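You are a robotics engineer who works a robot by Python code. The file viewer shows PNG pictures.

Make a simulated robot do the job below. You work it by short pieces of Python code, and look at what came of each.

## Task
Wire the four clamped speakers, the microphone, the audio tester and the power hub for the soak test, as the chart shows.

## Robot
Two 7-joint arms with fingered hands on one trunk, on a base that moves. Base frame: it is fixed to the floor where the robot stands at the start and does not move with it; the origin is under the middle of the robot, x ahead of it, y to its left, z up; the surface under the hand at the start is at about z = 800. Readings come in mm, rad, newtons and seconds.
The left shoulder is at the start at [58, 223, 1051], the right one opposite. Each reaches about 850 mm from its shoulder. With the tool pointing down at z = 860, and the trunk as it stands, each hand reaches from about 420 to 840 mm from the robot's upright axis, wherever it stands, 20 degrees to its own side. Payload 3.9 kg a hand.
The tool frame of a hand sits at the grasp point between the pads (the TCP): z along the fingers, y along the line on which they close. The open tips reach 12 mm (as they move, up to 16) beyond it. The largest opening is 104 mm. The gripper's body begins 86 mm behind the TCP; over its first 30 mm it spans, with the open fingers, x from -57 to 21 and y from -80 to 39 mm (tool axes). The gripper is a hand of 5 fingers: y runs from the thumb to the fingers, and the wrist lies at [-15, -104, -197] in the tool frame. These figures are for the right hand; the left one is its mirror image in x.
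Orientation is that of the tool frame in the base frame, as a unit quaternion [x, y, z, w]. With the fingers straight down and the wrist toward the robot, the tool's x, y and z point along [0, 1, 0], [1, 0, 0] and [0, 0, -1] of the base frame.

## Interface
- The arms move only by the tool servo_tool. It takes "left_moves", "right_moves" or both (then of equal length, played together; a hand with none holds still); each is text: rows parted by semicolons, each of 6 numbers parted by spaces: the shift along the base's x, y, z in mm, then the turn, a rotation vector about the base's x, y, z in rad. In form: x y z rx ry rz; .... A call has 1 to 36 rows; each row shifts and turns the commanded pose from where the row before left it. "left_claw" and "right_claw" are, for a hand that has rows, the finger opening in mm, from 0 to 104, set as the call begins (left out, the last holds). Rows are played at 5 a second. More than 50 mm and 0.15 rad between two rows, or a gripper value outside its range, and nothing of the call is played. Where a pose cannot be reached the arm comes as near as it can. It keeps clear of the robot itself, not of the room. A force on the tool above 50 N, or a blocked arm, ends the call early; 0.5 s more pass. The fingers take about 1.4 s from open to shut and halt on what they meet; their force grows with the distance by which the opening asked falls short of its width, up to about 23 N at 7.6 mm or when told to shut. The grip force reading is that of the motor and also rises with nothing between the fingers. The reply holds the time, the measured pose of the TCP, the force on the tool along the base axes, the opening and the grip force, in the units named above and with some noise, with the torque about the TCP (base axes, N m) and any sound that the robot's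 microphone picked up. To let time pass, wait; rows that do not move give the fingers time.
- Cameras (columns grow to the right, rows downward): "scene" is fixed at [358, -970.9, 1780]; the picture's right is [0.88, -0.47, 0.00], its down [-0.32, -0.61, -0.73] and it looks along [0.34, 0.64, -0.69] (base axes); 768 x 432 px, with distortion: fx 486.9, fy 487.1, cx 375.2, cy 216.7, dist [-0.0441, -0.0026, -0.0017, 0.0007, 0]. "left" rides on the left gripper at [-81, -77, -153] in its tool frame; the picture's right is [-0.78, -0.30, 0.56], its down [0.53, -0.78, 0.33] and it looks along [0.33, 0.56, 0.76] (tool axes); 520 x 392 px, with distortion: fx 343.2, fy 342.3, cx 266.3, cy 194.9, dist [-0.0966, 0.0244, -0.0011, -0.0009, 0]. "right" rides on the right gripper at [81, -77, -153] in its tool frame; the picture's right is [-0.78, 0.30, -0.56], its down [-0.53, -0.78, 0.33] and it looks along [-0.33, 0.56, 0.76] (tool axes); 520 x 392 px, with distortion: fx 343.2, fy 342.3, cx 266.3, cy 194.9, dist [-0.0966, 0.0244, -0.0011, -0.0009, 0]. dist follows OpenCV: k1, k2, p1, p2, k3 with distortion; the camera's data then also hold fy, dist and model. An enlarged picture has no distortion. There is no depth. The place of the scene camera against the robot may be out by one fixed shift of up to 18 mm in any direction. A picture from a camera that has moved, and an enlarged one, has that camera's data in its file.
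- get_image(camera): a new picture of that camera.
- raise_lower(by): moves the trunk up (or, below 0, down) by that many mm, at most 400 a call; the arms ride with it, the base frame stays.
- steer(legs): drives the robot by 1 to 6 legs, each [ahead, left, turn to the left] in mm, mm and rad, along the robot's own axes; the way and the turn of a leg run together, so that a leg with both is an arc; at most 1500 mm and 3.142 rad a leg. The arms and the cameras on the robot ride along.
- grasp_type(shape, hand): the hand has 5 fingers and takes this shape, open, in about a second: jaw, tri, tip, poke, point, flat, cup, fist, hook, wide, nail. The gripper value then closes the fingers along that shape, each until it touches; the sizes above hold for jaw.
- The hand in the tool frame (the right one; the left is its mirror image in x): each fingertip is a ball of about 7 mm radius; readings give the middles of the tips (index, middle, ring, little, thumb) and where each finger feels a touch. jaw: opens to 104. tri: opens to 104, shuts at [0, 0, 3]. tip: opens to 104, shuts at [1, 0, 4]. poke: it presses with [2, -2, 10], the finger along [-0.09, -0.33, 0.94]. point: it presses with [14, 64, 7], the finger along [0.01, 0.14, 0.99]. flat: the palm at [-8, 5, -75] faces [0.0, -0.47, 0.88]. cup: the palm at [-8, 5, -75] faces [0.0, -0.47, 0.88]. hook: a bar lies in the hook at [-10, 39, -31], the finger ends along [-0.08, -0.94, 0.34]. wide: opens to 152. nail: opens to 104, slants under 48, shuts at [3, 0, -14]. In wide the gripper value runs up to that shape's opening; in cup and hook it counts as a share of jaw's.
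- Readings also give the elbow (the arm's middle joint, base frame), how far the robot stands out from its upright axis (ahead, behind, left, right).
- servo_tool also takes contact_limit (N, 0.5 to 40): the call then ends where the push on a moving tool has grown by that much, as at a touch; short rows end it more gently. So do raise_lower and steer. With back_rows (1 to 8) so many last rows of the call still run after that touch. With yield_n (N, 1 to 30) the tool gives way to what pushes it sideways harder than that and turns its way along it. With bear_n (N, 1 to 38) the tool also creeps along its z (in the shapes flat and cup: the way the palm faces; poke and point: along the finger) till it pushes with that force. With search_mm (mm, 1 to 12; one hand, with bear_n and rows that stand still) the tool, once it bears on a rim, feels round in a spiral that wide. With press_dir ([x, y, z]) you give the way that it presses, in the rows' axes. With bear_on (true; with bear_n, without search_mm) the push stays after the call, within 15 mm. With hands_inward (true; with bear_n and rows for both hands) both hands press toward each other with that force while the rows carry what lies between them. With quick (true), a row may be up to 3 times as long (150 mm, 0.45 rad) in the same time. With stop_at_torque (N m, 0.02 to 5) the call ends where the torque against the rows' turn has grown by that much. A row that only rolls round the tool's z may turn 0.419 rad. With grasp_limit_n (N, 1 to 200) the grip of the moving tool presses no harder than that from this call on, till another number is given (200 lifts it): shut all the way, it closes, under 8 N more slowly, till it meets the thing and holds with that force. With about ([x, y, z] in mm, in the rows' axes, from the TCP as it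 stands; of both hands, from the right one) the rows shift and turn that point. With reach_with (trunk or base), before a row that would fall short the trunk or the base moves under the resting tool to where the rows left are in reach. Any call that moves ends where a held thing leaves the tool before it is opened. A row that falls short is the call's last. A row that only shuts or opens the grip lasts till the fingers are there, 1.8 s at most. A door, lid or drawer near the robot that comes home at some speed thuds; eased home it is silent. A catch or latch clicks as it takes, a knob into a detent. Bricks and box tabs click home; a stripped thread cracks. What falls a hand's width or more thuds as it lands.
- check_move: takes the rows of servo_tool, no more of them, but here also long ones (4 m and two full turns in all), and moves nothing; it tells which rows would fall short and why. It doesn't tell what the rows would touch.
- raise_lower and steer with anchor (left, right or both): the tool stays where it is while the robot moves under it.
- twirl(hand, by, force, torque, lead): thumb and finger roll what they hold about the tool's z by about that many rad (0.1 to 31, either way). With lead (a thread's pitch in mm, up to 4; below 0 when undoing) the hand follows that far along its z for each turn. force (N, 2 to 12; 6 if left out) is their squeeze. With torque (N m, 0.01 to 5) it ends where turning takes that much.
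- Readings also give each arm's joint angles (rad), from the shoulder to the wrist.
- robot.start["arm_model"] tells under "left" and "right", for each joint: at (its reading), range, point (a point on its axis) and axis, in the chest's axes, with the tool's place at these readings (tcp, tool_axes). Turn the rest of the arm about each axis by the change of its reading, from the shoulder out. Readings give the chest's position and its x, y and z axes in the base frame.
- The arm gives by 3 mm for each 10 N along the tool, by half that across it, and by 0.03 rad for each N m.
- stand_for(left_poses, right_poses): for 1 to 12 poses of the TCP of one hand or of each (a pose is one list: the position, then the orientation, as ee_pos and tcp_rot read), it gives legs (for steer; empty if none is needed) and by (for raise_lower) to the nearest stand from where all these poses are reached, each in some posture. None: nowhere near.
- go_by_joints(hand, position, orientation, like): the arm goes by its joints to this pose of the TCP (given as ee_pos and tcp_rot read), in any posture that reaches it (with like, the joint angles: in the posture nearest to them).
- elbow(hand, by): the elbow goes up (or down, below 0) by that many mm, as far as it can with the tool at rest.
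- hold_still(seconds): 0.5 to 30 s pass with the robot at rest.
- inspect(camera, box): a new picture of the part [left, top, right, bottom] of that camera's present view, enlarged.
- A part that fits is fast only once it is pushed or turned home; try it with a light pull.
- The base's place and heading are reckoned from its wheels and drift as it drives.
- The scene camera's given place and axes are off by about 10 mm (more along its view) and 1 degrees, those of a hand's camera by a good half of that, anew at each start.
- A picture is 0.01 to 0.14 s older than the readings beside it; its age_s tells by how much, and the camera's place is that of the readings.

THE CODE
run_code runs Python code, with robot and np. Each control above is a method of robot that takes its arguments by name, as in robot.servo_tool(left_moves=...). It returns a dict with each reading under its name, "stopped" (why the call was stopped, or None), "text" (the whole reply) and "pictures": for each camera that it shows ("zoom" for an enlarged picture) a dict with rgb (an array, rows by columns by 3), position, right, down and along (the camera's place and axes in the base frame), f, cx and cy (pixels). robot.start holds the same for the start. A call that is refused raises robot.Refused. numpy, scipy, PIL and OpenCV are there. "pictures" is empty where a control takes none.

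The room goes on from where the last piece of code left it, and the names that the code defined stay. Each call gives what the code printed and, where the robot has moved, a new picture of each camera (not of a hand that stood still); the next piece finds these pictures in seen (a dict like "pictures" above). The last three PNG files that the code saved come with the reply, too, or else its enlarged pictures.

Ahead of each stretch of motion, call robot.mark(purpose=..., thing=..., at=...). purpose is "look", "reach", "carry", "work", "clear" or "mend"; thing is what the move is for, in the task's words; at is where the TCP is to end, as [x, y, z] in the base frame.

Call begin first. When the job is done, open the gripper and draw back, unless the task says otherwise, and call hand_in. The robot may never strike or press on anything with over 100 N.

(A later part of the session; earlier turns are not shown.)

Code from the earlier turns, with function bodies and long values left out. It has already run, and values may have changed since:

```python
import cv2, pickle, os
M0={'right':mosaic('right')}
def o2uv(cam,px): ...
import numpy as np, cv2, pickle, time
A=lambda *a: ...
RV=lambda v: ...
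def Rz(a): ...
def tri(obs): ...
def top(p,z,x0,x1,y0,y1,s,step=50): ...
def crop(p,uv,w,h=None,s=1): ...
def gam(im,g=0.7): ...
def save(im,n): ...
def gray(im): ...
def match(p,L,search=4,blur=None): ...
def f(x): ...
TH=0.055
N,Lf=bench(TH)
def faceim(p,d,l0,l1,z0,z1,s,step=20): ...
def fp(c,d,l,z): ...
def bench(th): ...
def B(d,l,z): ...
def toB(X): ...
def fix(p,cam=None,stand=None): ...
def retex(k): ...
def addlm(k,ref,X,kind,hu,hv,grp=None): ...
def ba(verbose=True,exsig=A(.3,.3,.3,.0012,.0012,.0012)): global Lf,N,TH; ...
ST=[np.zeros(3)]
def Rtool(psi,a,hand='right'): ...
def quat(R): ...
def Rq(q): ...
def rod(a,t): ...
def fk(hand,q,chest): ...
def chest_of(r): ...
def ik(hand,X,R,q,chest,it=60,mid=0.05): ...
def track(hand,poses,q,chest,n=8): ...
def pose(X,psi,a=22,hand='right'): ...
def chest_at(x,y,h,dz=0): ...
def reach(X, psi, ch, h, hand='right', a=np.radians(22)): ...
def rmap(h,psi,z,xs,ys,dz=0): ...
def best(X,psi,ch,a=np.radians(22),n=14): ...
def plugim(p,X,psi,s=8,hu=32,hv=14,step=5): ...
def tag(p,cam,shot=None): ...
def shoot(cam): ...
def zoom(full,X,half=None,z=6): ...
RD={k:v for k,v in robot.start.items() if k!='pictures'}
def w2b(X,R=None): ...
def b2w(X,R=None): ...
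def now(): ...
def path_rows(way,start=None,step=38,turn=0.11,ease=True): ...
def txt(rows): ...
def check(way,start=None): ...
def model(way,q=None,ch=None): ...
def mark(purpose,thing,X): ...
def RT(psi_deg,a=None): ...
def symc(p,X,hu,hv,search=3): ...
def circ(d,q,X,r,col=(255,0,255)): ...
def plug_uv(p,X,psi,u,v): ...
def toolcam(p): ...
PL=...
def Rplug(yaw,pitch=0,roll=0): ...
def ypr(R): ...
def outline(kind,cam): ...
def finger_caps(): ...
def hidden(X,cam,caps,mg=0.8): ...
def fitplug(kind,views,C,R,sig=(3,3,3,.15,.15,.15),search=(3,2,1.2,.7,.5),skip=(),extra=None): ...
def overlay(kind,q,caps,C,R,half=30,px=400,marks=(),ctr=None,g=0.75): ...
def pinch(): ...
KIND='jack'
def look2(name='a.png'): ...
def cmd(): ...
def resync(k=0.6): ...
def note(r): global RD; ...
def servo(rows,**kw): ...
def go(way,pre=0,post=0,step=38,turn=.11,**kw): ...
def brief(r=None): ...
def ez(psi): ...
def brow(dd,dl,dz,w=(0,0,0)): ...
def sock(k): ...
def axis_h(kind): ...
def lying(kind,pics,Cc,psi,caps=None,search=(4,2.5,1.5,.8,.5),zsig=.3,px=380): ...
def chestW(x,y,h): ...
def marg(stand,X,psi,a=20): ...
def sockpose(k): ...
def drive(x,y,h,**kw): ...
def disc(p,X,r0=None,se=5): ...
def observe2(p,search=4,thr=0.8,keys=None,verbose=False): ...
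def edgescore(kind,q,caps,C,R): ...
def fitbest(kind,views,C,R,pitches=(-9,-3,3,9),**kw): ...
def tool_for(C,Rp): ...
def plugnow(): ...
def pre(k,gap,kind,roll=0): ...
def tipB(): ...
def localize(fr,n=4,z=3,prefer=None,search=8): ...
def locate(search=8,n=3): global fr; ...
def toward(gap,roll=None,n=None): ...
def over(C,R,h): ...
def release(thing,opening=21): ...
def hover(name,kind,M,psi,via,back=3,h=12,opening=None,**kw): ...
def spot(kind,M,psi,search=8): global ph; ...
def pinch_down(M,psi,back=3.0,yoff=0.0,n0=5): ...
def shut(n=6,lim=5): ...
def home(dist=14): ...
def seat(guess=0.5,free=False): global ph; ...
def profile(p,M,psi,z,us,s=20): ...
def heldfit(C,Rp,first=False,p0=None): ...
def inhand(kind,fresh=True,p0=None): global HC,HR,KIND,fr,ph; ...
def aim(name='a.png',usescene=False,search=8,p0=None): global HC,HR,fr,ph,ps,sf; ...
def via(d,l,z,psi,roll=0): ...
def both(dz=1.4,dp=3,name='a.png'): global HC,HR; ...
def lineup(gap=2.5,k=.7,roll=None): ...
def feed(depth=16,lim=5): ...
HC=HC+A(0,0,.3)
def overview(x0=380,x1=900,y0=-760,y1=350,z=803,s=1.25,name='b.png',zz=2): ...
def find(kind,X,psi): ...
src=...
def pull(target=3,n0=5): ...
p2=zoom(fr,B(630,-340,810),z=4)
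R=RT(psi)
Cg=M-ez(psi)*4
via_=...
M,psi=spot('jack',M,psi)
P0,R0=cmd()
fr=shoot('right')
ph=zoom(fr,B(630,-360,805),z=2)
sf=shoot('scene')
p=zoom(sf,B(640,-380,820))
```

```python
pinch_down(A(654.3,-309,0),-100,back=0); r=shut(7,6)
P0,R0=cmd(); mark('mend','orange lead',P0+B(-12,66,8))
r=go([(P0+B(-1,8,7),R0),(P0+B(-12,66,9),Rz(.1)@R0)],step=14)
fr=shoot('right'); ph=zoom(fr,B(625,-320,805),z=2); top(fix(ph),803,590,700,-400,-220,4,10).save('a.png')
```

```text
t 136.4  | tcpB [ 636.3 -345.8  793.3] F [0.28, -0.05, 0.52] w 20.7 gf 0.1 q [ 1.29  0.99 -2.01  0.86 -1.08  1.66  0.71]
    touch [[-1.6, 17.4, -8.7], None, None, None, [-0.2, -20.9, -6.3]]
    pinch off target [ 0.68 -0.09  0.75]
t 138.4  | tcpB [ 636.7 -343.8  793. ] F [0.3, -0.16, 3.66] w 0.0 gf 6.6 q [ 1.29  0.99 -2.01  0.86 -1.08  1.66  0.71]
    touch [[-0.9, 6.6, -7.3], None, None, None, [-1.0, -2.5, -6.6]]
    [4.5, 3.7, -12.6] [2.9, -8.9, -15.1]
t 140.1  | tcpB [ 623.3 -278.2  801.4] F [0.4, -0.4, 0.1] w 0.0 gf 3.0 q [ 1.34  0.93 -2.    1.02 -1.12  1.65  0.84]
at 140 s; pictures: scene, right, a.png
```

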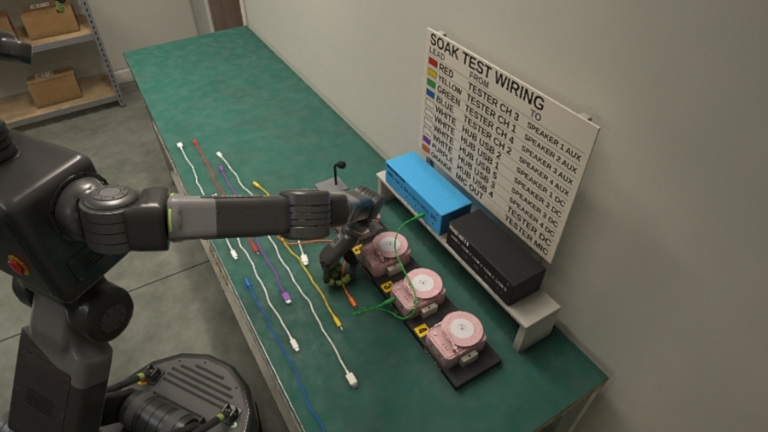

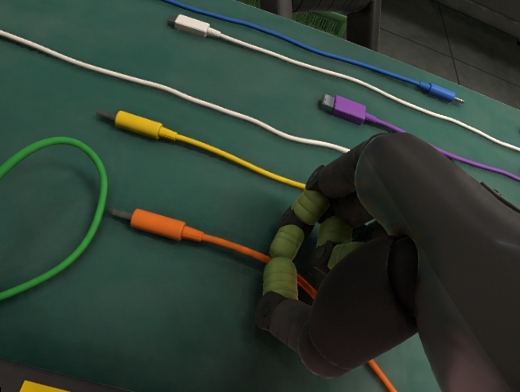

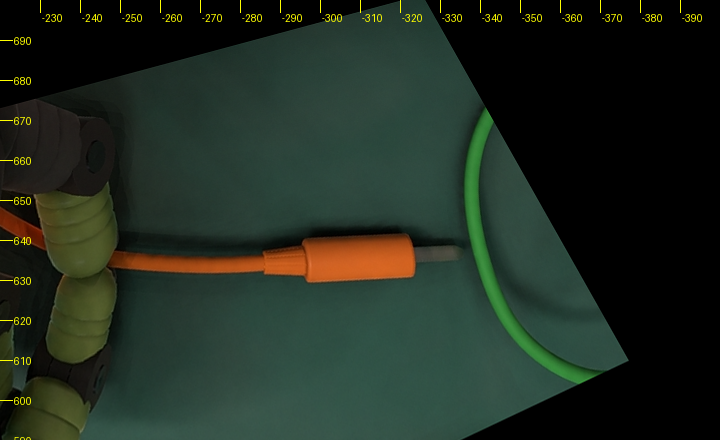

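```python
M=A(636,-309.5,805); psi=-88; R=RT(psi); Cg=M-ez(psi)*4
mark('reach','orange lead, right plug',over(Cg,R,0))
r=go([(over(Cg+Lf*35,R,14),R),(over(Cg,R,11),R)],pre=2,post=1,step=16,right_claw=21)
M,psi=spot('jack',M,psi)
```

```text
t 142.6  | tcpB [ 616.5 -341.4  808.2] F [-0.4, -1.2, 0.0] w 20.8 gf 0.0 q [ 1.37  1.07 -2.03  1.13 -1.22  1.65  0.72]
    off the command by [-2.06 -0.85  3.42] [ 5.05 -0.04 -2.08]
 NO landmarks
lying jack mid [ 635.25 -314.68  804.98] B [ 618.1  -347.17  804.98] ypr [-111.08   -1.1    -0.  ] {'sd': array([0.15, 0.11, 0.29, 1.14, 1.02, 0.53]), 'n': array([84]), 'med': 0.12}
at 143 s; pictures: scene, right, a.png
```

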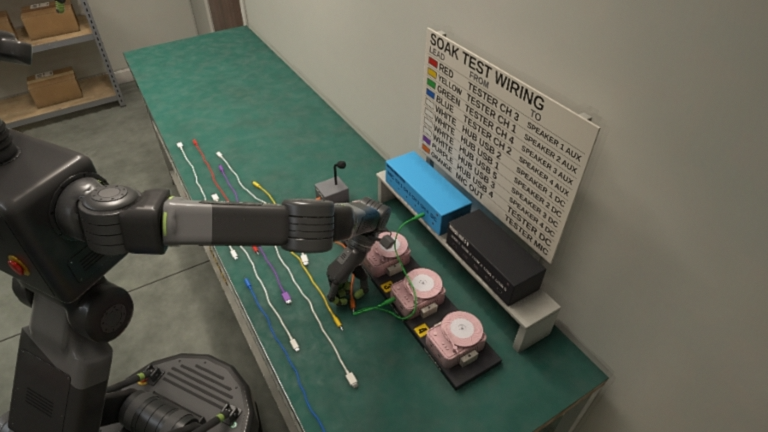

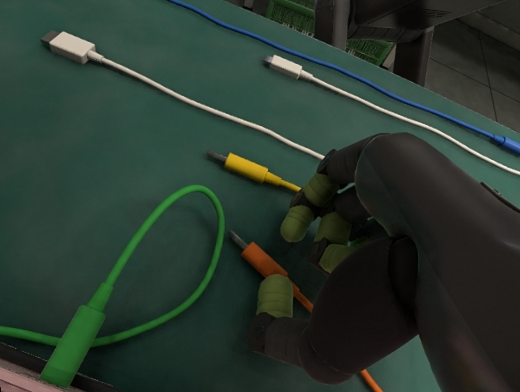

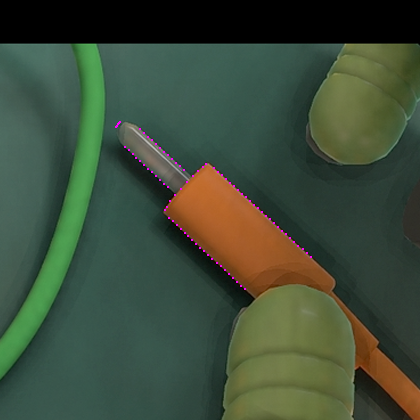

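```python
print(check([(over(M,RT(-109),0),RT(-109))],cmd()))
pinch_down(M,-109,back=3); r=shut(7)
assert r['right_finger_force']>3
mark('carry','orange lead, plug to tester MIC',sock('MIC')-N*40)
r=servo([[0,0,5,0,0,0],[0,1,8,0,0,0],[0,4,8,0,0,0],[0,6,8,0,0,0]],right_claw=0,grasp_limit_n=13)
save(inhand('jack'),'a.png')
```

```text
every row is in reach
right fingertips at the last pose, as now bent (base frame): [[618.0, -319.0, 809.0], [646.0, -306.0, 836.0], [655.0, -290.0, 838.0], [660.0, -279.0, 841.0], [652.0, -331.0, 810.0]]
t 144.9  | tcpB [ 619.6 -344.9  795.2] F [0.53, 0.5, 4.59] w 20.7 gf 0.0 q [ 1.27  1.05 -1.96  0.92 -1.02  1.63  0.83]
    touch [[-1.7, 13.2, -7.2], None, None, None, [-2.1, -19.7, -7.5]]
    pinch off target [-1.6  -1.07 -2.09]
t 146.9  | tcpB [ 620.  -346.8  793.4] F [0.58, -0.03, 2.93] w 4.7 gf 4.6 q [ 1.26  1.05 -1.96  0.91 -1.02  1.64  0.83]
    touch [[2.1, 5.2, -11.8], None, None, None, [1.9, -6.6, -13.5]]
    [3.4, 7.1, -13.9] [2.5, -12.4, -15.3]
t 148.2  | tcpB [ 619.2 -334.7  819.4] F [0.5, 0.8, -1.4] w 2.3 gf 5.7 q [ 1.34  1.09 -1.95  1.   -1.04  1.67  0.9 ]
    touch [[4.2, 2.2, -12.7], None, None, None, [1.5, -6.6, -13.3]]
in hand [16.79 -2.32 -4.42] mid [ 4.55 -2.01 -8.8 ] ypr vs nominal [ 1.38  0.35 -0.05] {'sd': array([0.29, 0.19, 0.73, 0.57, 0.93, 0.44]), 'n': array([93]), 'med': 0.32}
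at 148 s; pictures: scene, right, a.png
```

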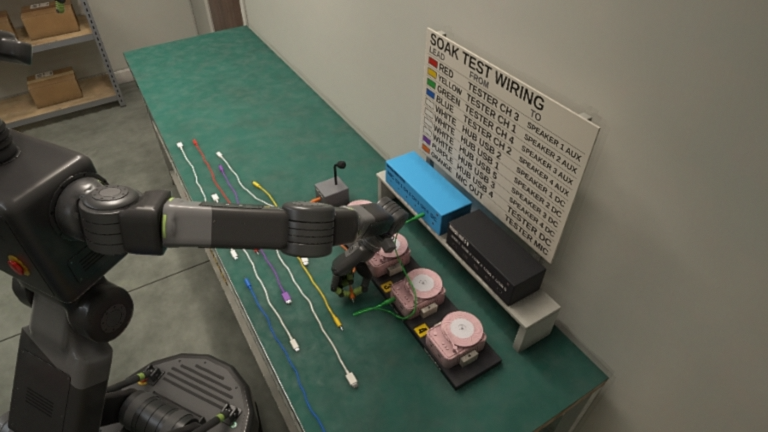

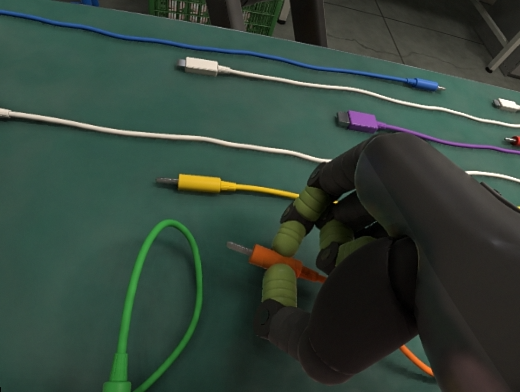

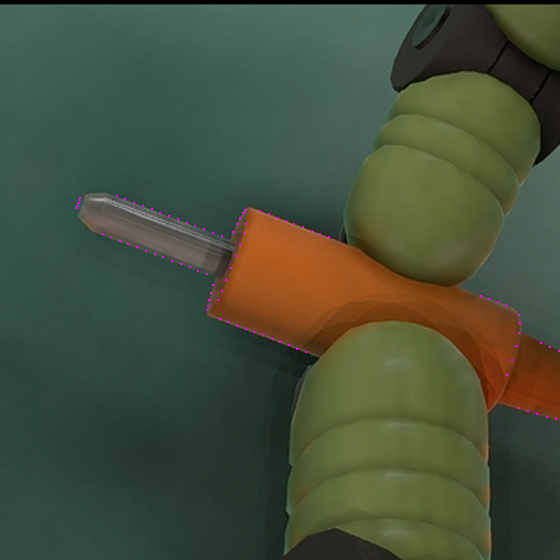

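```python
for nm,v in (('head',dict(scene=(322,190),right=(468,189),left=(563,125))),('bend',dict(scene=(318,208),right=(432,217),left=(503,172)))):
    X,e_=tri([(fix(M0[c]),o2uv(c,px)) for c,px in v.items()]); print(nm,toB(X),e_)
SK='MIC'
way=[via(615,-300,890,-80),via(690,-175,965,-20),via(790,-116,940,3),tool_for(sock(SK)-N*40,Rplug(TH)),pre(SK,9,'jack')]
print(check(way+[pre(SK,-22,'jack')],cmd())); o=model(way)
for w in way[1:]:
    P_,R_t=w; print(toB(P_+R_t@A(-15,-55,-131)),toB(P_+R_t@A(0,-40,-70)))
save(np.zeros((8,8,3),np.uint8),'a.png')
```

```text
head [768.55 -16.04 962.96] [0.86, 0.49, 0.46]
bend [769.09  25.69 930.43] [1.87, 0.43, 1.47]
every row is in reach
right fingertips at the last pose, as now bent (base frame): [[874.0, -89.0, 931.0], [847.0, -80.0, 970.0], [828.0, -78.0, 969.0], [816.0, -77.0, 970.0], [871.0, -70.0, 932.0]]
   [ 625. -254.  880.] [ 1.47  1.08 -1.88  1.34 -1.3   1.83  0.86] err 0.0 margin 0.17 elbow [ 532. -374. 1183.]
   [ 684. -136.  955.] [ 1.79  0.79 -2.13  1.51 -1.61  1.86  0.23] err 0.0 margin 0.14 elbow [ 554. -283. 1249.]
   [781. -78. 930.] [ 1.62  0.64 -2.    1.15 -1.92  1.7  -0.3 ] err 0.0 margin 0.31 elbow [ 558. -232. 1212.]
   [822. -71. 917.] [ 1.53  0.53 -1.93  0.83 -1.96  1.63 -0.47] err 0.0 margin 0.38 elbow [ 553. -197. 1187.]
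   [839. -70. 917.] [ 1.5   0.48 -1.9   0.68 -1.98  1.59 -0.56] err 0.0 margin 0.41 elbow [ 549. -179. 1179.]
[ 645.63  -97.19 1073.55] [ 671.02 -125.1  1021.14]
[ 718.75  -61.71 1048.55] [753.03 -77.48 996.14]
[ 760.72  -57.14 1035.3 ] [794.99 -72.93 982.89]
[ 777.72  -57.14 1035.3 ] [811.99 -72.93 982.89]
at 148 s; pictures: scene, a.png
```

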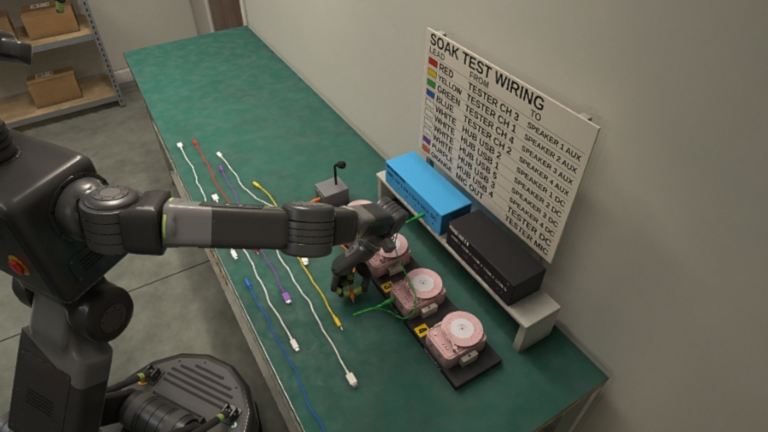

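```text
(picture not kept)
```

```python
way[2]=via(790,-126,940,3)
mark('carry','orange lead, plug to tester MIC',way[-1][0])
r=go(way,step=32,turn=.11,post=2)
aim()
```

```text
t 153.0  | tcpB [ 833.4 -112.2  916.9] F [0.59, 0.17, -0.18] w 1.5 gf 6.0 q [ 1.56  0.47 -2.06  0.71 -1.85  1.55 -0.52]
    touch [[5.2, 1.9, -11.5], None, None, None, [3.3, -6.8, -12.1]]
 landmarks ['dsc3', 'dsc4'] (0.08, []) ex [-0.1  0.3  0.1 -1.1 -0.8 -0.2] st [-5.92 -1.14 17.05]
 hand only: tip [-8.3  -0.94  2.57] ypr [-4.58  6.85  0.26] {'sd': array([0.08, 0.34, 0.75, 0.58, 0.88, 0.44]), 'n': array([91]), 'med': 0.22}
 in hand [19.09 -1.3  -4.46] [-3.06  6.81  0.22] cmd-meas [ 1.2  -1.22  0.03]
at 153 s; pictures: scene, right, a.png
```

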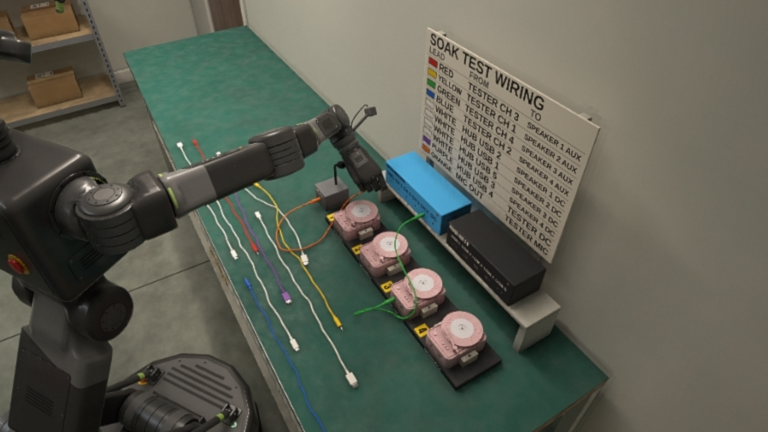

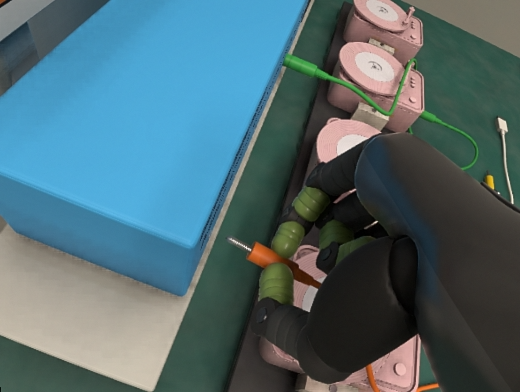

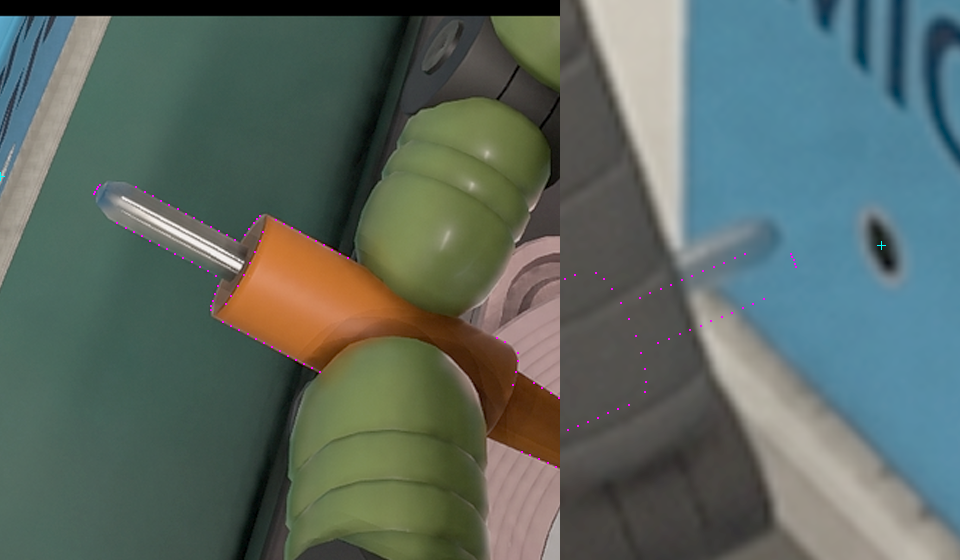

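```python
def nudge(dd,dl,dz):
    global HC
    HC=HC+now()[1].T@B(dd,dl,dz); print('   tip',tipB())
nudge(-.4,1.1,1.6)
mark('work','orange plug into tester MIC',pre(SK,-14,'jack')[0])
lineup(roll=0); r=feed()
t=tipB()
if t[0]>7:
    r=home(16)
save(seat(0),'a.png')
```

```text
tip [-8.7   0.16  4.17]
t 154.9  | tcpB [ 839.  -114.5  917.2] F [0.7, 0.4, -0.4] w 1.4 gf 5.6 q [ 1.54  0.44 -2.04  0.58 -1.8   1.54 -0.74]
    touch [[4.9, 2.5, -11.1], None, None, None, [3.2, -7.2, -11.0]]
   tip [-1.81  0.05  0.92] cmd-meas [-0.35 -0.56 -0.8 ]
t 157.5 STOP stopped in row 11 (right hand): the force on the tool changed by as mu | tcpB [ 852.1 -114.1  914.5] F [-0.7, -0.1, 0.7] w 2.1 gf 12.8 q [ 1.48  0.34 -2.02  0.32 -1.79  1.5  -0.88]
    touch [[2.8, 1.6, -9.4], None, None, None, [0.6, -6.7, -12.1]]
   tip [11.31  0.4  -1.78]
t 158.5  | tcpB [ 853.1 -114.2  915.8] F [-4.1, -0.4, -0.6] w 1.9 gf 23.5 q [ 1.42  0.21 -1.98  0.01 -1.8   1.47 -1.04]
    touch [[4.6, 2.4, -10.2], None, None, None, [1.2, -5.8, -11.1]]
    right hand out of reach, approached as far as the arm can: row 2 (row 2: joint 4 at its end (1 is at the shoulder); short by 5.0 mm and 0.0 rad)
   tip [12.35  0.43 -0.6 ]
 landmarks ['dsc3', 'dsc4'] (0.28, []) ex [ 0.1  0.4  0.1 -1.5 -0.7 -0.6] st [-5.98 -1.15 17.13]
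 seat [-4.09 -0.2   0.09] [ 1.28 -0.37  0.  ] [(2.33, -4.1), (2.32, -3.9)]
at 158 s; pictures: scene, right, a.png
```

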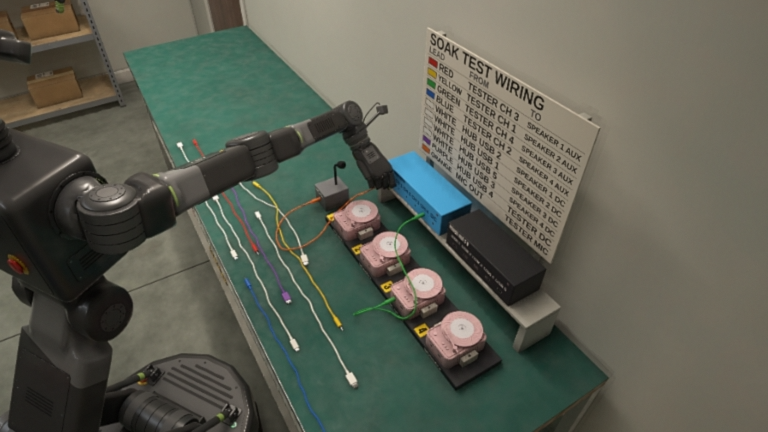

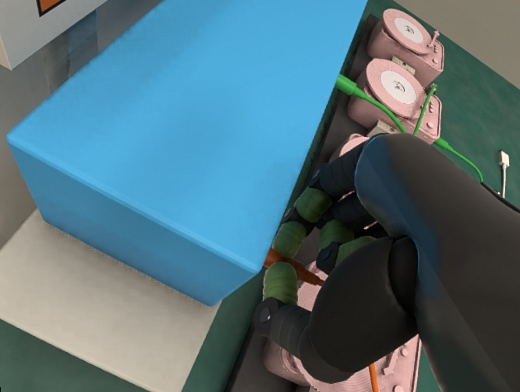

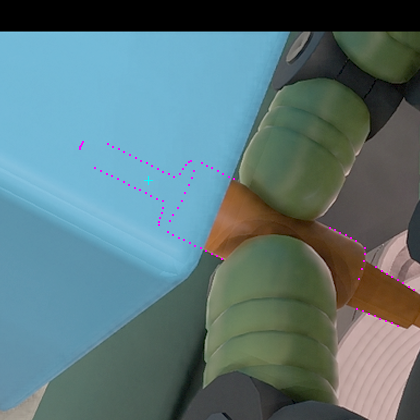

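```python
print(r['text'].split('\n')[-3:])
print(robot.check_move(right_moves='0 0 0 0 0 0')['text'])
def about_rows(X,w,n,d=(0,0,0)):
    P,R=now(); rows=[]; Qs=Rz(ST[-1][2]).T; prev=P
    for i in range(1,n+1):
        Pn=X+RV(A(w)*i/n)@(P-X)+A(d)*i/n; rows.append(np.r_[Qs@(Pn-prev),Qs@A(w)/n]); prev=Pn
    return A(rows)
rows=about_rows(sock(SK),N*.25,4)
print(robot.check_move(right_moves=txt(np.vstack([rows,[brow(16,0,0)]])))['text'])
save(np.zeros((8,8,3),np.uint8),'a.png')
```

```text
['stands out: [668.0, 351.0, 485.0, 513.0]', 'chest position: [64.9, -92.5, 1212.0]', 'chest axes: [[0.8019, 0.5971, -0.018], [-0.5972, 0.8021, -0.0001], [0.0144, 0.0108, 0.9998]]']
every row is in reach
right fingertips at the last pose, as now bent (base frame): [[866.0, -90.0, 930.0], [843.0, -84.0, 972.0], [825.0, -83.0, 975.0], [812.0, -84.0, 977.0], [862.0, -73.0, 931.0]]
every row is in reach
right fingertips at the last pose, as now bent (base frame): [[882.0, -90.0, 927.0], [859.0, -94.0, 970.0], [841.0, -95.0, 973.0], [828.0, -95.0, 975.0], [878.0, -73.0, 933.0]]
at 158 s; pictures: scene, a.png
```

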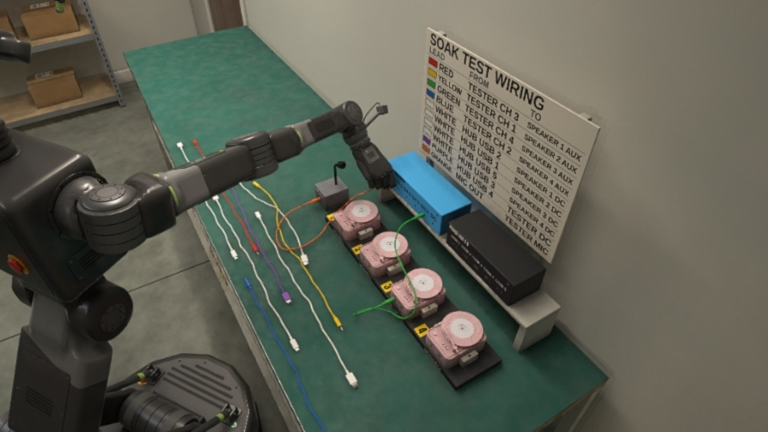

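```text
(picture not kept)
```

```python
r=servo(about_rows(sock(SK),N*.26,6))
r=home(14); i0=seat(0)
if 'snap' in r['text']: r=pull(); i0=seat(0)
save(i0,'a.png')
```

```text
t 160.2  | tcpB [ 854.3 -111.6  914.7] F [-3.0, 0.9, -0.2] w 1.3 gf 23.0 q [ 1.57  0.57 -1.96  0.66 -1.71  1.39 -0.76]
    touch [[3.7, 1.1, -10.2], None, None, None, [2.4, -6.9, -10.9]]
t 161.5  | tcpB [ 861.8 -111.5  916.9] F [-21.0, -0.5, -1.2] w 1.3 gf 23.2 q [ 1.53  0.5  -1.94  0.48 -1.68  1.38 -0.87]
    touch [[2.7, 1.5, -9.9], None, None, None, [0.3, -6.2, -12.3]]
    heard: snap
    off the command by [-7.75 -0.71  1.08] [-3.91  4.1   2.48]
   tip [21.01  0.44  0.88]
 landmarks ['dsc3'] (0.11, []) ex [-0.6 -0.1  0.3 -0.2 -2.1 -0.9] st [-6.01 -1.23 17.3 ]
 seat [ 0.18 -0.54  0.12] [ 2.51 -0.41  0.01] [(2.07, 0.2), (1.8, -3.4)]
t 163.7  | tcpB [ 851.4 -111.9  916. ] F [2.43, 1.61, -1.01] w 0.5 gf 23.1 q [ 1.57  0.59 -1.96  0.7  -1.71  1.4  -0.75]
    touch [[3.8, 2.0, -10.3], None, None, None, [2.8, -7.2, -10.8]]
   last force [1.2, 0.5, -0.8]
 landmarks ['dsc3'] (0.08, []) ex [-0.4 -0.2  0.1  0.6 -1.2 -0.9] st [-6.05 -1.36 17.46]
 seat [ 5.41 -0.94  0.11] [1.41 0.04 0.  ] [(1.08, 5.4), (1.08, -3.5)]
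at 164 s; pictures: scene, right, a.png
```

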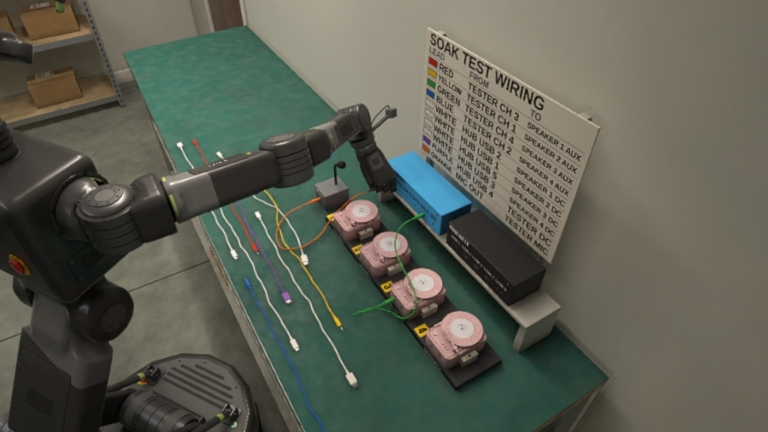

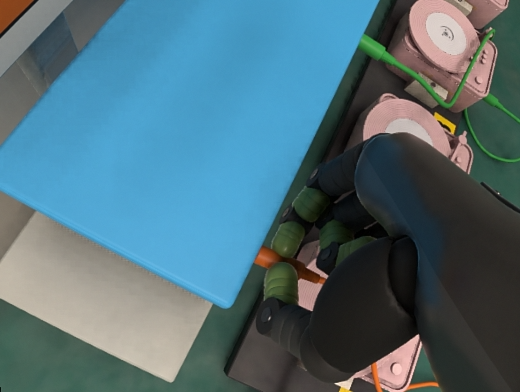

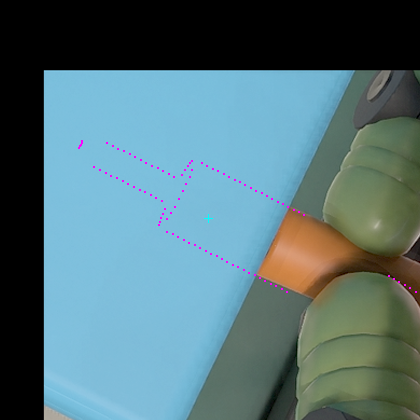

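```python
ph=zoom(fr,sock(SK)-N*26,z=4); ims=[]
for g_ in (0,4,8): ims.append(overlay(KIND,fix(ph),[],sock(SK)-N*g_,Rplug(TH),22,400,ctr=sock(SK)-N*26,g=.5))
save(np.hstack(ims),'a.png')
```

```text
at 164 s; pictures: a.png
```

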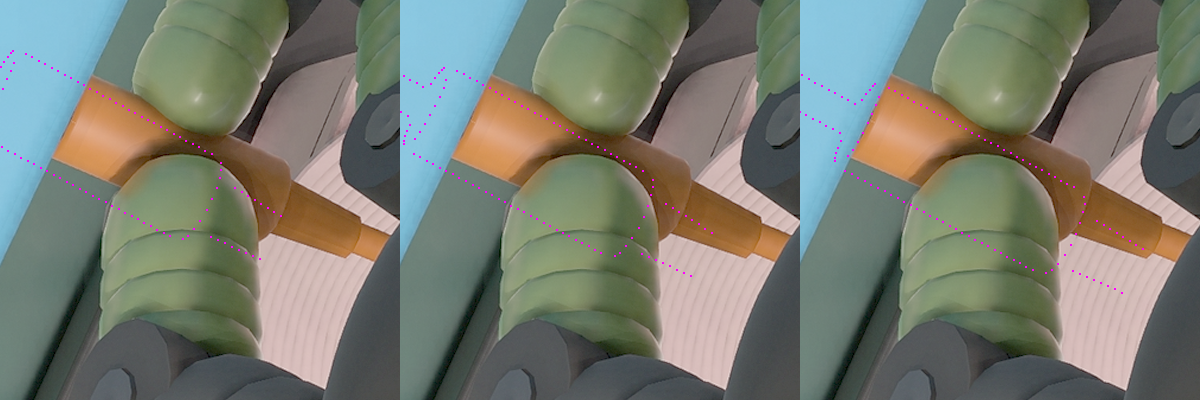

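```python
src=open('lib10.py').read()+r'''
def Fn(): return -(Rz(ST[-1][2])@A(RD.get('right_mean force',RD['right_force'])))@N
def pull(target=2.5):
    """ease off by plain rows, in at most three steps, to a pull of about 'target' N"""
    k=2.3
    for it in range(3):
        F=Fn(); d=(F+target)/k; d0=now()[0]@N; n=max(1,int(np.ceil(d/3.5)))
        r=servo([brow(-d/n,0,0)]*n+[np.zeros(6)]*3); k=1.8
        if Fn()<-target+.9: break
    print('   pull %.1f N'%-Fn()); return r
'''
open('lib10.py','w').write(src); exec(src)
mark('mend','orange plug into tester MIC',now()[0]+N*9)
r=home(18); i0=seat(0); save(i0,'a.png')
if 'snap' in r['text']:
    r=pull(); save(np.hstack([i0,seat(0)]),'a.png')
```

```text
t 165.2  | tcpB [ 862.9 -111.8  915.9] F [-14.3, -1.3, -0.1] w 1.2 gf 22.8 q [ 1.53  0.5  -1.94  0.49 -1.69  1.39 -0.86]
    touch [[2.0, 1.7, -10.2], None, None, None, [-1.9, -5.7, -11.6]]
    off the command by [-6.49 -0.02 -0.1 ] [-3.83  4.09 -1.88]
   tip [22.23  0.33 -0.17]
 landmarks ['dsc3'] (0.01, []) ex [-0.1  0.   0.  -0.2 -0.2 -0. ] st [-6.05 -1.35 17.46]
 seat [ 0.38 -0.48  0.08] [ 3.47 -0.25  0.01] [(2.07, 0.4), (1.9, -2.9)]
at 165 s; pictures: scene, right, a.png
```

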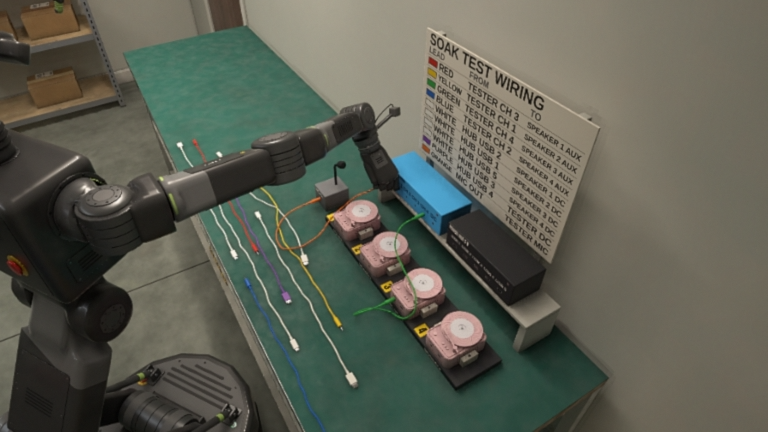

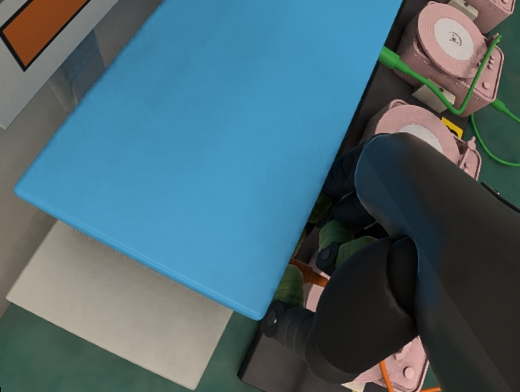

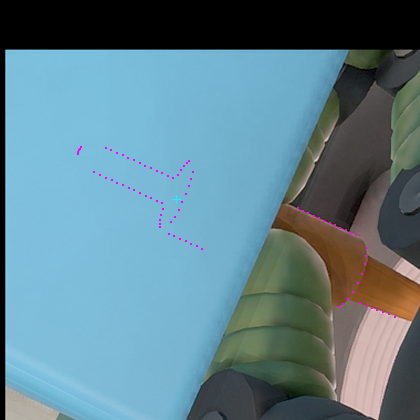

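```python
mark('work','orange plug in tester MIC',now()[0]-N*2)
r=pull(3.6); save(seat(0),'a.png')
```

```text
t 166.5  | tcpB [ 860.9 -111.3  915.7] F [-0.53, 1.61, -0.37] w 1.2 gf 22.9 q [ 1.55  0.54 -1.94  0.58 -1.7   1.39 -0.82]
    touch [[1.7, 1.9, -9.7], None, None, None, [0.1, -6.8, -12.1]]
t 167.4  | tcpB [ 859.5 -111.9  915.8] F [5.7, 3.45, -0.93] w 0.9 gf 22.6 q [ 1.56  0.56 -1.94  0.61 -1.7   1.39 -0.8 ]
    touch [[3.0, 2.2, -9.4], None, None, None, [0.7, -7.5, -12.2]]
   pull 5.8 N
 landmarks ['dsc3'] (0.01, []) ex [ 0.1  0.  -0.   0.   0.2  0.1] st [-6.05 -1.35 17.45]
 seat [-3.31  0.45 -0.08] [-2.74  0.54  0.01] [(1.25, -3.3), (1.05, 0.7)]
at 167 s; pictures: scene, a.png
```

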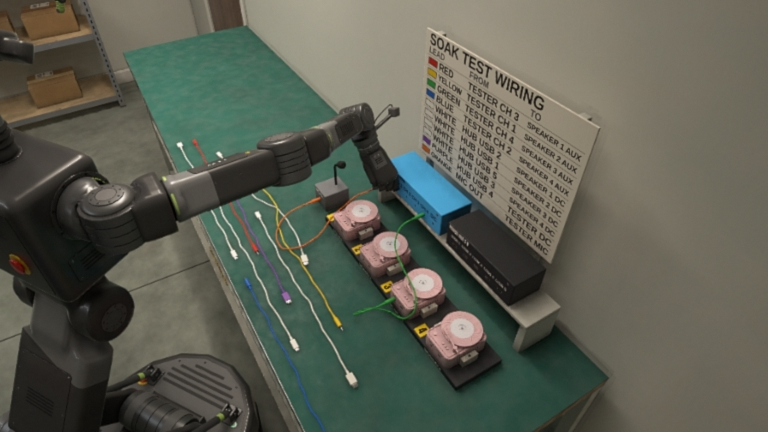

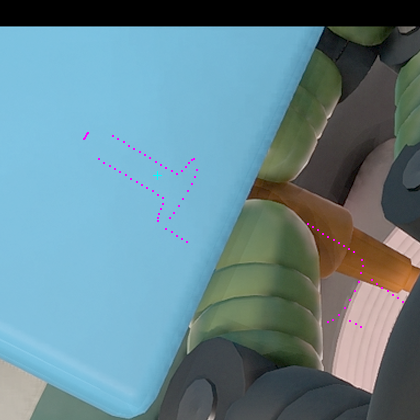

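```python
P0,R0=cmd(); mark('clear','orange plug in tester MIC',P0+B(-20,0,35))
r=servo([brow(3,.8,0)])
r=servo([np.zeros(6),np.zeros(6),brow(0,-1,6),brow(-8,-4,15),brow(-14,-6,15)],right_claw=21)
def seated(k,kind,pics=None,px=300,half=28):
    """fit a plug that sits in socket k, from the scene camera"""
    sf=shoot('scene'); p=zoom(sf,sock(k)-N*13); q=fix(p); caps=finger_caps(); out=[]
    for g in (0,3,6):
        C,Rp,inf=fitplug(kind,[(q,caps)],sock(k)-N*g,Rplug(TH),sig=(4,.25,.25,.01,.04,.04),skip=[(0,'tip'),(0,'pin')],search=(2,1.2,.8,.6)); out.append((edgescore(kind,q,caps,C,Rp),C,Rp))
    out.sort(key=lambda o:-o[0]); _,C,Rp=out[0]; print(k,'gap %.1f'%((sock(k)-C)@N),ypr(Rz(-TH)@Rp),[round(float((sock(k)-o[1])@N),1) for o in out])
    return overlay(kind,q,caps,C,Rp,half,px,[sock(k)],ctr=sock(k)-N*14,g=.7)
i0=seat(0)
save(np.hstack([i0]+[seated(k,'jack',px=420) for k in ('MIC','CH4')]),'a.png')
```

```text
t 168.0  | tcpB [ 859.7 -111.8  915.9] F [-1.3, 1.6, -2.6] w 0.8 gf 23.1 q [ 1.55  0.54 -1.94  0.57 -1.7   1.39 -0.82]
    touch [[2.0, 2.2, -10.5], None, None, None, [0.2, -7.2, -11.7]]
    off the command by [-2.6  -0.68 -0.1 ] [ 0.17  2.24 -1.69]
t 170.5  | tcpB [ 840.6 -121.6  951.5] F [0.4, 0.7, 0.6] w 21.6 gf 0.1 q [ 1.66  0.68 -1.96  0.87 -1.73  1.46 -0.7 ]
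 landmarks ['dsc3'] (0.02, []) ex [-0.1  0.1  0.1 -0.3 -0.2  0. ] st [-6.04 -1.33 17.45]
 seat [-0.08  0.25 -0.1 ] [ 1.06  0.16 -0.  ] [(3.76, -0.1), (3.76, -0.1)]
MIC gap 4.9 [-1.83 -2.   -0.03] [4.9, 3.2, -0.7]
CH4 gap -0.4 [ 0.86  0.31 -0.  ] [-0.4, -0.4, 2.2]
at 170 s; pictures: scene, right, a.png
```

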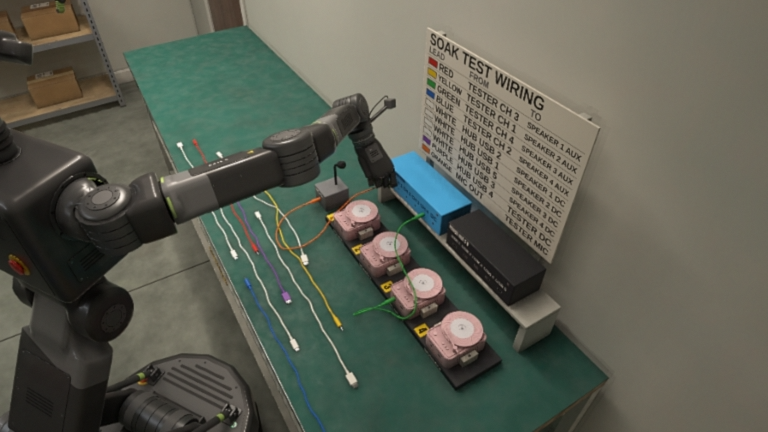

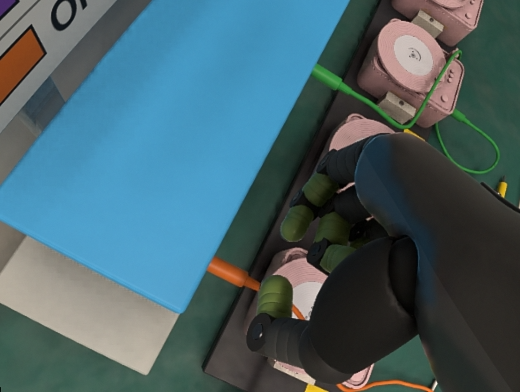

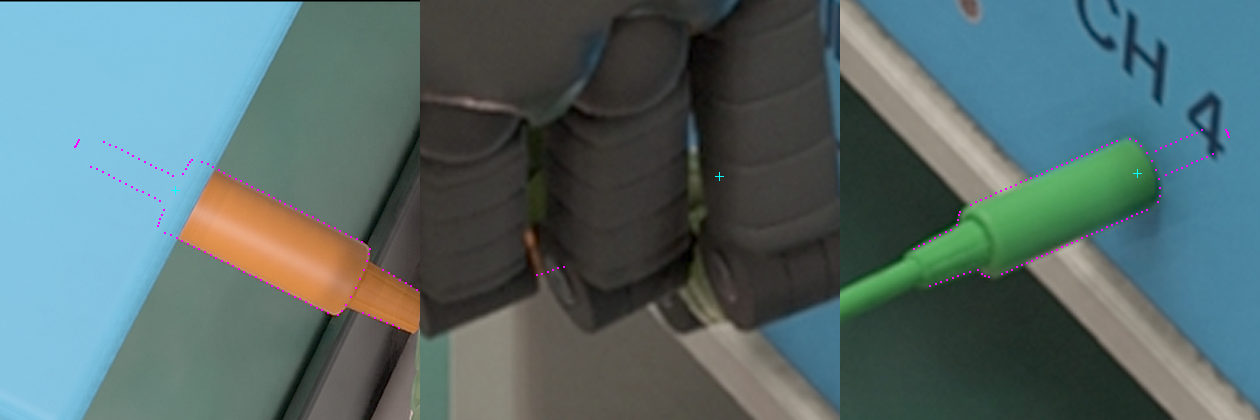

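```python
overview(400,800,-600,300,s=1.25,zz=2.5)
M,psi,im=find('jack',(581,-350),-88); R=RT(psi); Cg=M-ez(psi)*4
P0,R0=cmd()
via_=[(P0+B(-50,-15,20),R0),(B(660,-230,960),RT(-40)),(over(Cg+Lf*70,R,70),RT(psi+8)),(over(Cg+Lf*45,R,14),R),(over(Cg+Lf*3,R,10),R)]
print(check(via_+[(over(Cg,R,-1),R),(sockpose('A2'),RT(3))],cmd()))
```

```text
lying jack mid [ 581.01 -345.42  804.71] B [ 562.3  -375.11  804.71] ypr [-88.17   0.33   0.  ] {'sd': array([0.11, 0.26, 0.3 , 1.15, 0.81, 0.34]), 'n': array([130]), 'med': 0.53}
every row is in reach
right fingertips at the last pose, as now bent (base frame): [[692.0, -250.0, 849.0], [669.0, -229.0, 877.0], [651.0, -226.0, 879.0], [638.0, -225.0, 881.0], [690.0, -213.0, 850.0]]
at 170 s; pictures: scene, b.png
```

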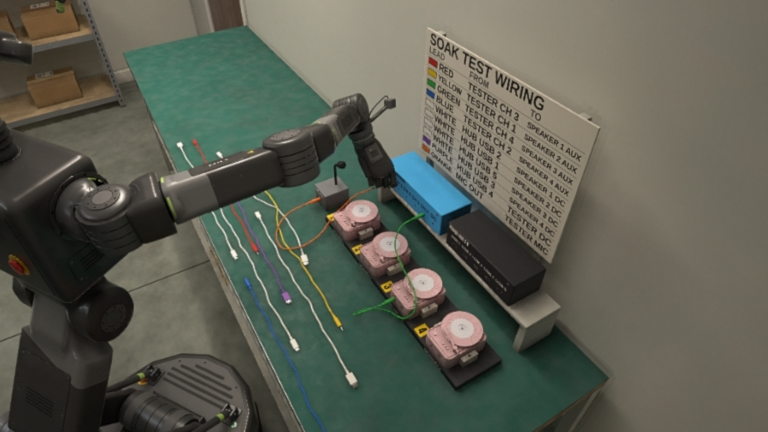

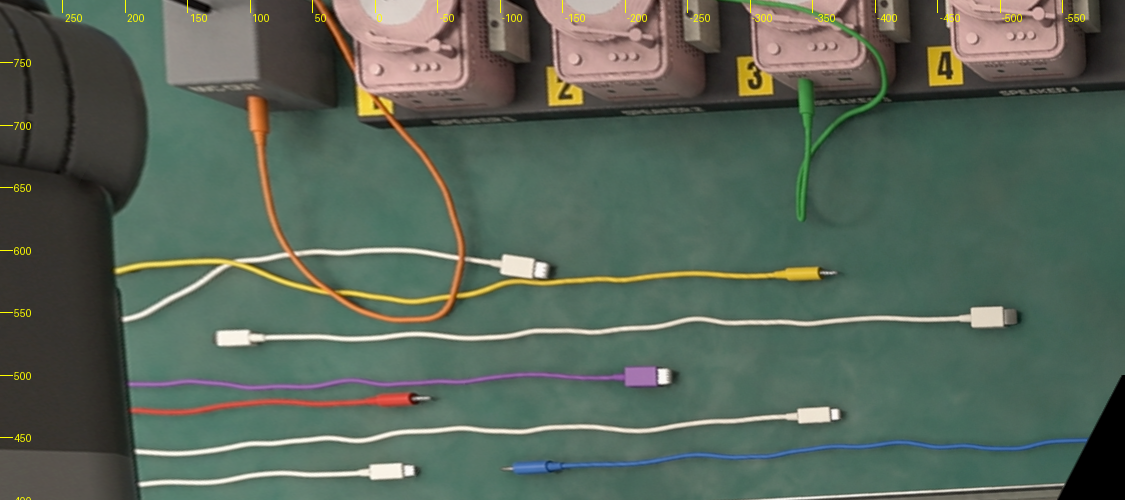

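```python
mark('reach','yellow lead, right plug',over(Cg,R,0))
r=go(via_,post=1,right_claw=20)
M,psi=spot('jack',M,psi)
```

```text
t 175.4  | tcpB [ 559.9 -371.4  804.5] F [-0.2, -0.8, 0.2] w 21.6 gf 0.0 q [ 1.41  1.24 -2.1   1.42 -1.28  1.56  0.83]
 NO landmarks
lying jack mid [ 580.18 -345.58  804.69] B [ 561.46 -375.23  804.69] ypr [-88.01  -0.07   0.  ] {'sd': array([0.13, 0.09, 0.28, 1.15, 1.06, 0.49]), 'n': array([112]), 'med': 0.11}
at 175 s; pictures: scene, right, a.png
```

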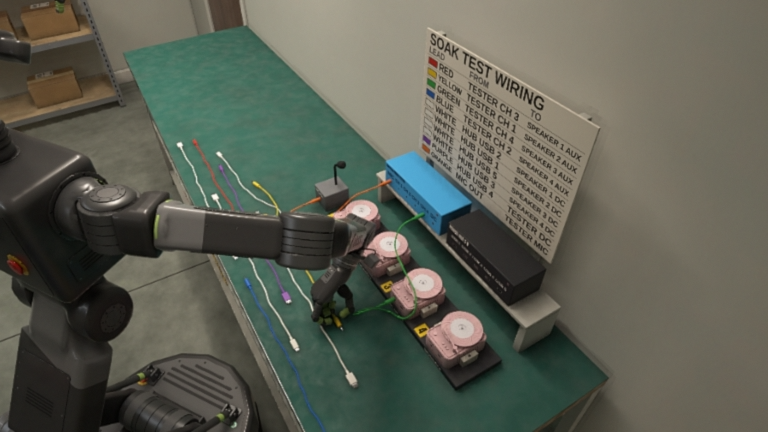

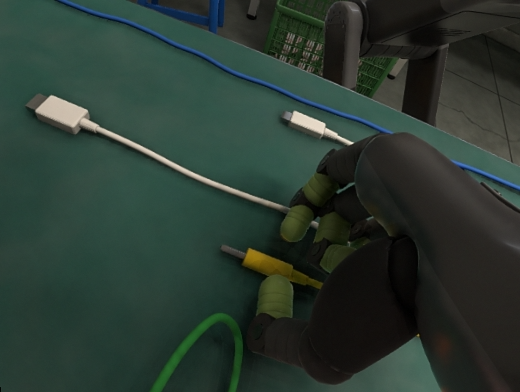

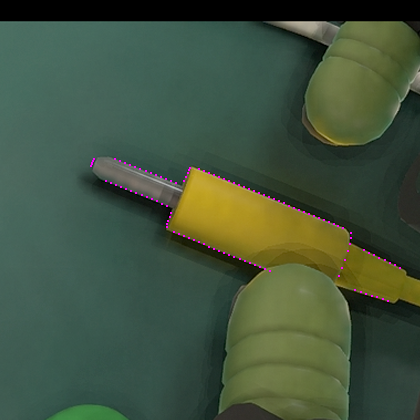

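```python
src=open('lib10.py').read()+r'''
def via(d,l,z,psi,roll=0): return tool_for(B(d,l,z),Rplug(np.radians(psi),0,np.radians(roll)))
def take(kind,M,psi,thing,k,back=3,side=(0,0)):
    global SK
    pinch_down(M,psi,back); r=shut(7); SK=k
    assert r['right_finger_force']>3 and r.get('right_touch'),'no hold'
    mark('carry',thing,sock(k)-N*40)
    r=servo([brow(0,0,5),brow(side[0]*.1,side[1]*.1,8),brow(side[0]*.4,side[1]*.4,8),brow(side[0]*.5,side[1]*.5,8)],right_claw=0,grasp_limit_n=13)
    im=inhand(kind); save(im,'b.png')
    assert r.get('right_touch') and r['right_touch'][0] and r['right_touch'][4],'lost'
def carry(way,thing,roll=0,gap=9,**kw):
    way=list(way)+[tool_for(sock(SK)-N*(gap+PL[KIND]['pl']+15),Rplug(TH,0,np.radians(roll))),pre(SK,gap,KIND,roll)]
    t=check(way+[pre(SK,-PL[KIND]['pl']-12,KIND,roll)],cmd()).split('\nright fingertips')[0]; print(t); assert t.startswith('every'),t
    mark('carry',thing,way[-1][0]); return go(way,step=32,turn=.11,post=2,**kw)
def nudge(dd,dl,dz):
    global HC
    HC=HC+now()[1].T@B(dd,dl,dz); print('   tip',tipB())
def lineup(gap=2.5,k=.7,roll=None):
    rows=toward(gap,roll); e=Rz(ST[-1][2]).T@(cmd()[0]-now()[0]); rows[:,:3]-=k*e/len(rows)
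    r=servo(np.vstack([rows,np.zeros((1,6))])); print('   tip',tipB(),'cmd-meas',toB(cmd()[0]-now()[0]))
def feed(depth=None,lim=5):
    depth=depth or PL[KIND]['pl']+2
    t=tipB(); e=toB(cmd()[0]-now()[0]); c=-t[1:]-.5*e[1:]; n=int(np.ceil((depth-t[0]-1)/2))
    r=servo([brow(.5,*c*.7),brow(.5,*c*.3)]+[brow(2,0,0)]*n,contact_limit=lim); print('   tip',tipB()); return r
def about_rows(X,w,n,d=(0,0,0)):
    P,R=now(); rows=[]; Qs=Rz(ST[-1][2]).T; prev=P
    for i in range(1,n+1):
        Pn=X+RV(A(w)*i/n)@(P-X)+A(d)*i/n; rows.append(np.r_[Qs@(Pn-prev),Qs@A(w)/n]); prev=Pn
    return A(rows)
def seated(k,kind,px=300,half=28):
    """fit a plug that sits in socket k, from the scene camera"""
    sf=shoot('scene'); p=zoom(sf,sock(k)-N*13); q=fix(p); caps=finger_caps(); out=[]
    for g in (0,3,6):
        C,Rp,inf=fitplug(kind,[(q,caps)],sock(k)-N*g,Rplug(TH),sig=(4,.25,.25,.01,.04,.04),skip=[(0,'tip'),(0,'pin')],search=(2,1.2,.8,.6)); out.append((edgescore(kind,q,caps,C,Rp),C,Rp))
    out.sort(key=lambda o:-o[0]); _,C,Rp=out[0]; print(k,'gap %.1f'%((sock(k)-C)@N),ypr(Rz(-TH)@Rp),[round(float((sock(k)-o[1])@N),1) for o in out])
    return overlay(kind,q,caps,C,Rp,half,px,[sock(k)],ctr=sock(k)-N*14,g=.7)
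def brief(r=None):
    r=r or RD; tc=r.get('right_touch')
    print('t',r.get('time_s'),'STOP '+r['stopped'][:40] if r.get('stopped') else '','tcpB',toB(now()[0]).round(1),'F',r.get('right_mean force',r['right_force']),'w',r['right_gripper_width'],'gf',r['right_finger_force'],'touch',{i:t for i,t in enumerate(tc) if t} if tc else None)
    ex=[l for l in r['text'].split('\n') if not l.startswith(('left_','right_','time_s','trunk','robot x','stands','chest','right joints','stopped in'))]
    if ex: print('   ',' | '.join(ex))
'''
open('lib10.py','w').write(src); exec(src)
take('jack',M,psi,'yellow lead, plug to speaker 2 AUX','A2',side=(0,12))
carry([via(590,-310,850,-65),via(635,-266,848,-18)],'yellow lead, plug to speaker 2 AUX')
aim(); os.remove('b.png')
```

```text
t 177.0  tcpB [ 562.8 -374.6  794. ] F [0.03, -0.19, 1.43] w 21.1 gf 0.0 touch {0: [-2.2, 19.8, -8.3], 4: [-2.0, -21.1, -7.6]}
    pinch off target [-0.08 -1.7  -0.26]
t 178.9  tcpB [ 562.4 -374.2  793.6] F [-0.23, -0.06, 3.1] w 5.1 gf 4.7 touch {0: [2.7, 3.3, -11.8], 4: [2.3, -7.3, -12.1]}
    [4.2, 7.5, -13.9] [3.0, -11.9, -15.5]
t 180.1  tcpB [ 561.1 -363.8  820.2] F [-0.9, -0.4, -0.5] w 3.6 gf 6.0 touch {0: [2.9, 3.0, -12.6], 4: [1.7, -4.9, -12.7]}
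in hand [15.45 -3.17 -6.38] mid [  3.17  -2.28 -10.54] ypr vs nominal [ 3.92  1.28 -0.18] {'sd': array([0.32, 0.1 , 0.71, 0.57, 0.9 , 0.42]), 'n': array([86]), 'med': 0.27}
every row is in reach
t 183.9  tcpB [ 664.7 -259.   828.9] F [0.52, -0.04, -0.32] w 3.6 gf 5.7 touch {0: [2.9, 3.2, -11.7], 4: [2.1, -5.3, -12.9]}
 landmarks ['dsc2', 'l2', 'sp2'] (0.29, []) ex [-0.9  0.2 -0.  -0.6 -1.1  1. ] st [-5.49 -0.99 17.11]
 hand only: tip [-7.93 -2.12 -0.23] ypr [-1.69  0.42 -0.42] {'sd': array([0.12, 0.31, 0.67, 0.57, 0.91, 0.43]), 'n': array([92]), 'med': 0.5}
 in hand [15.92 -1.62 -5.77] [ 2.4   2.01 -0.13] cmd-meas [-0.09  0.36 -0.06]
at 184 s; pictures: scene, right, a.png
```

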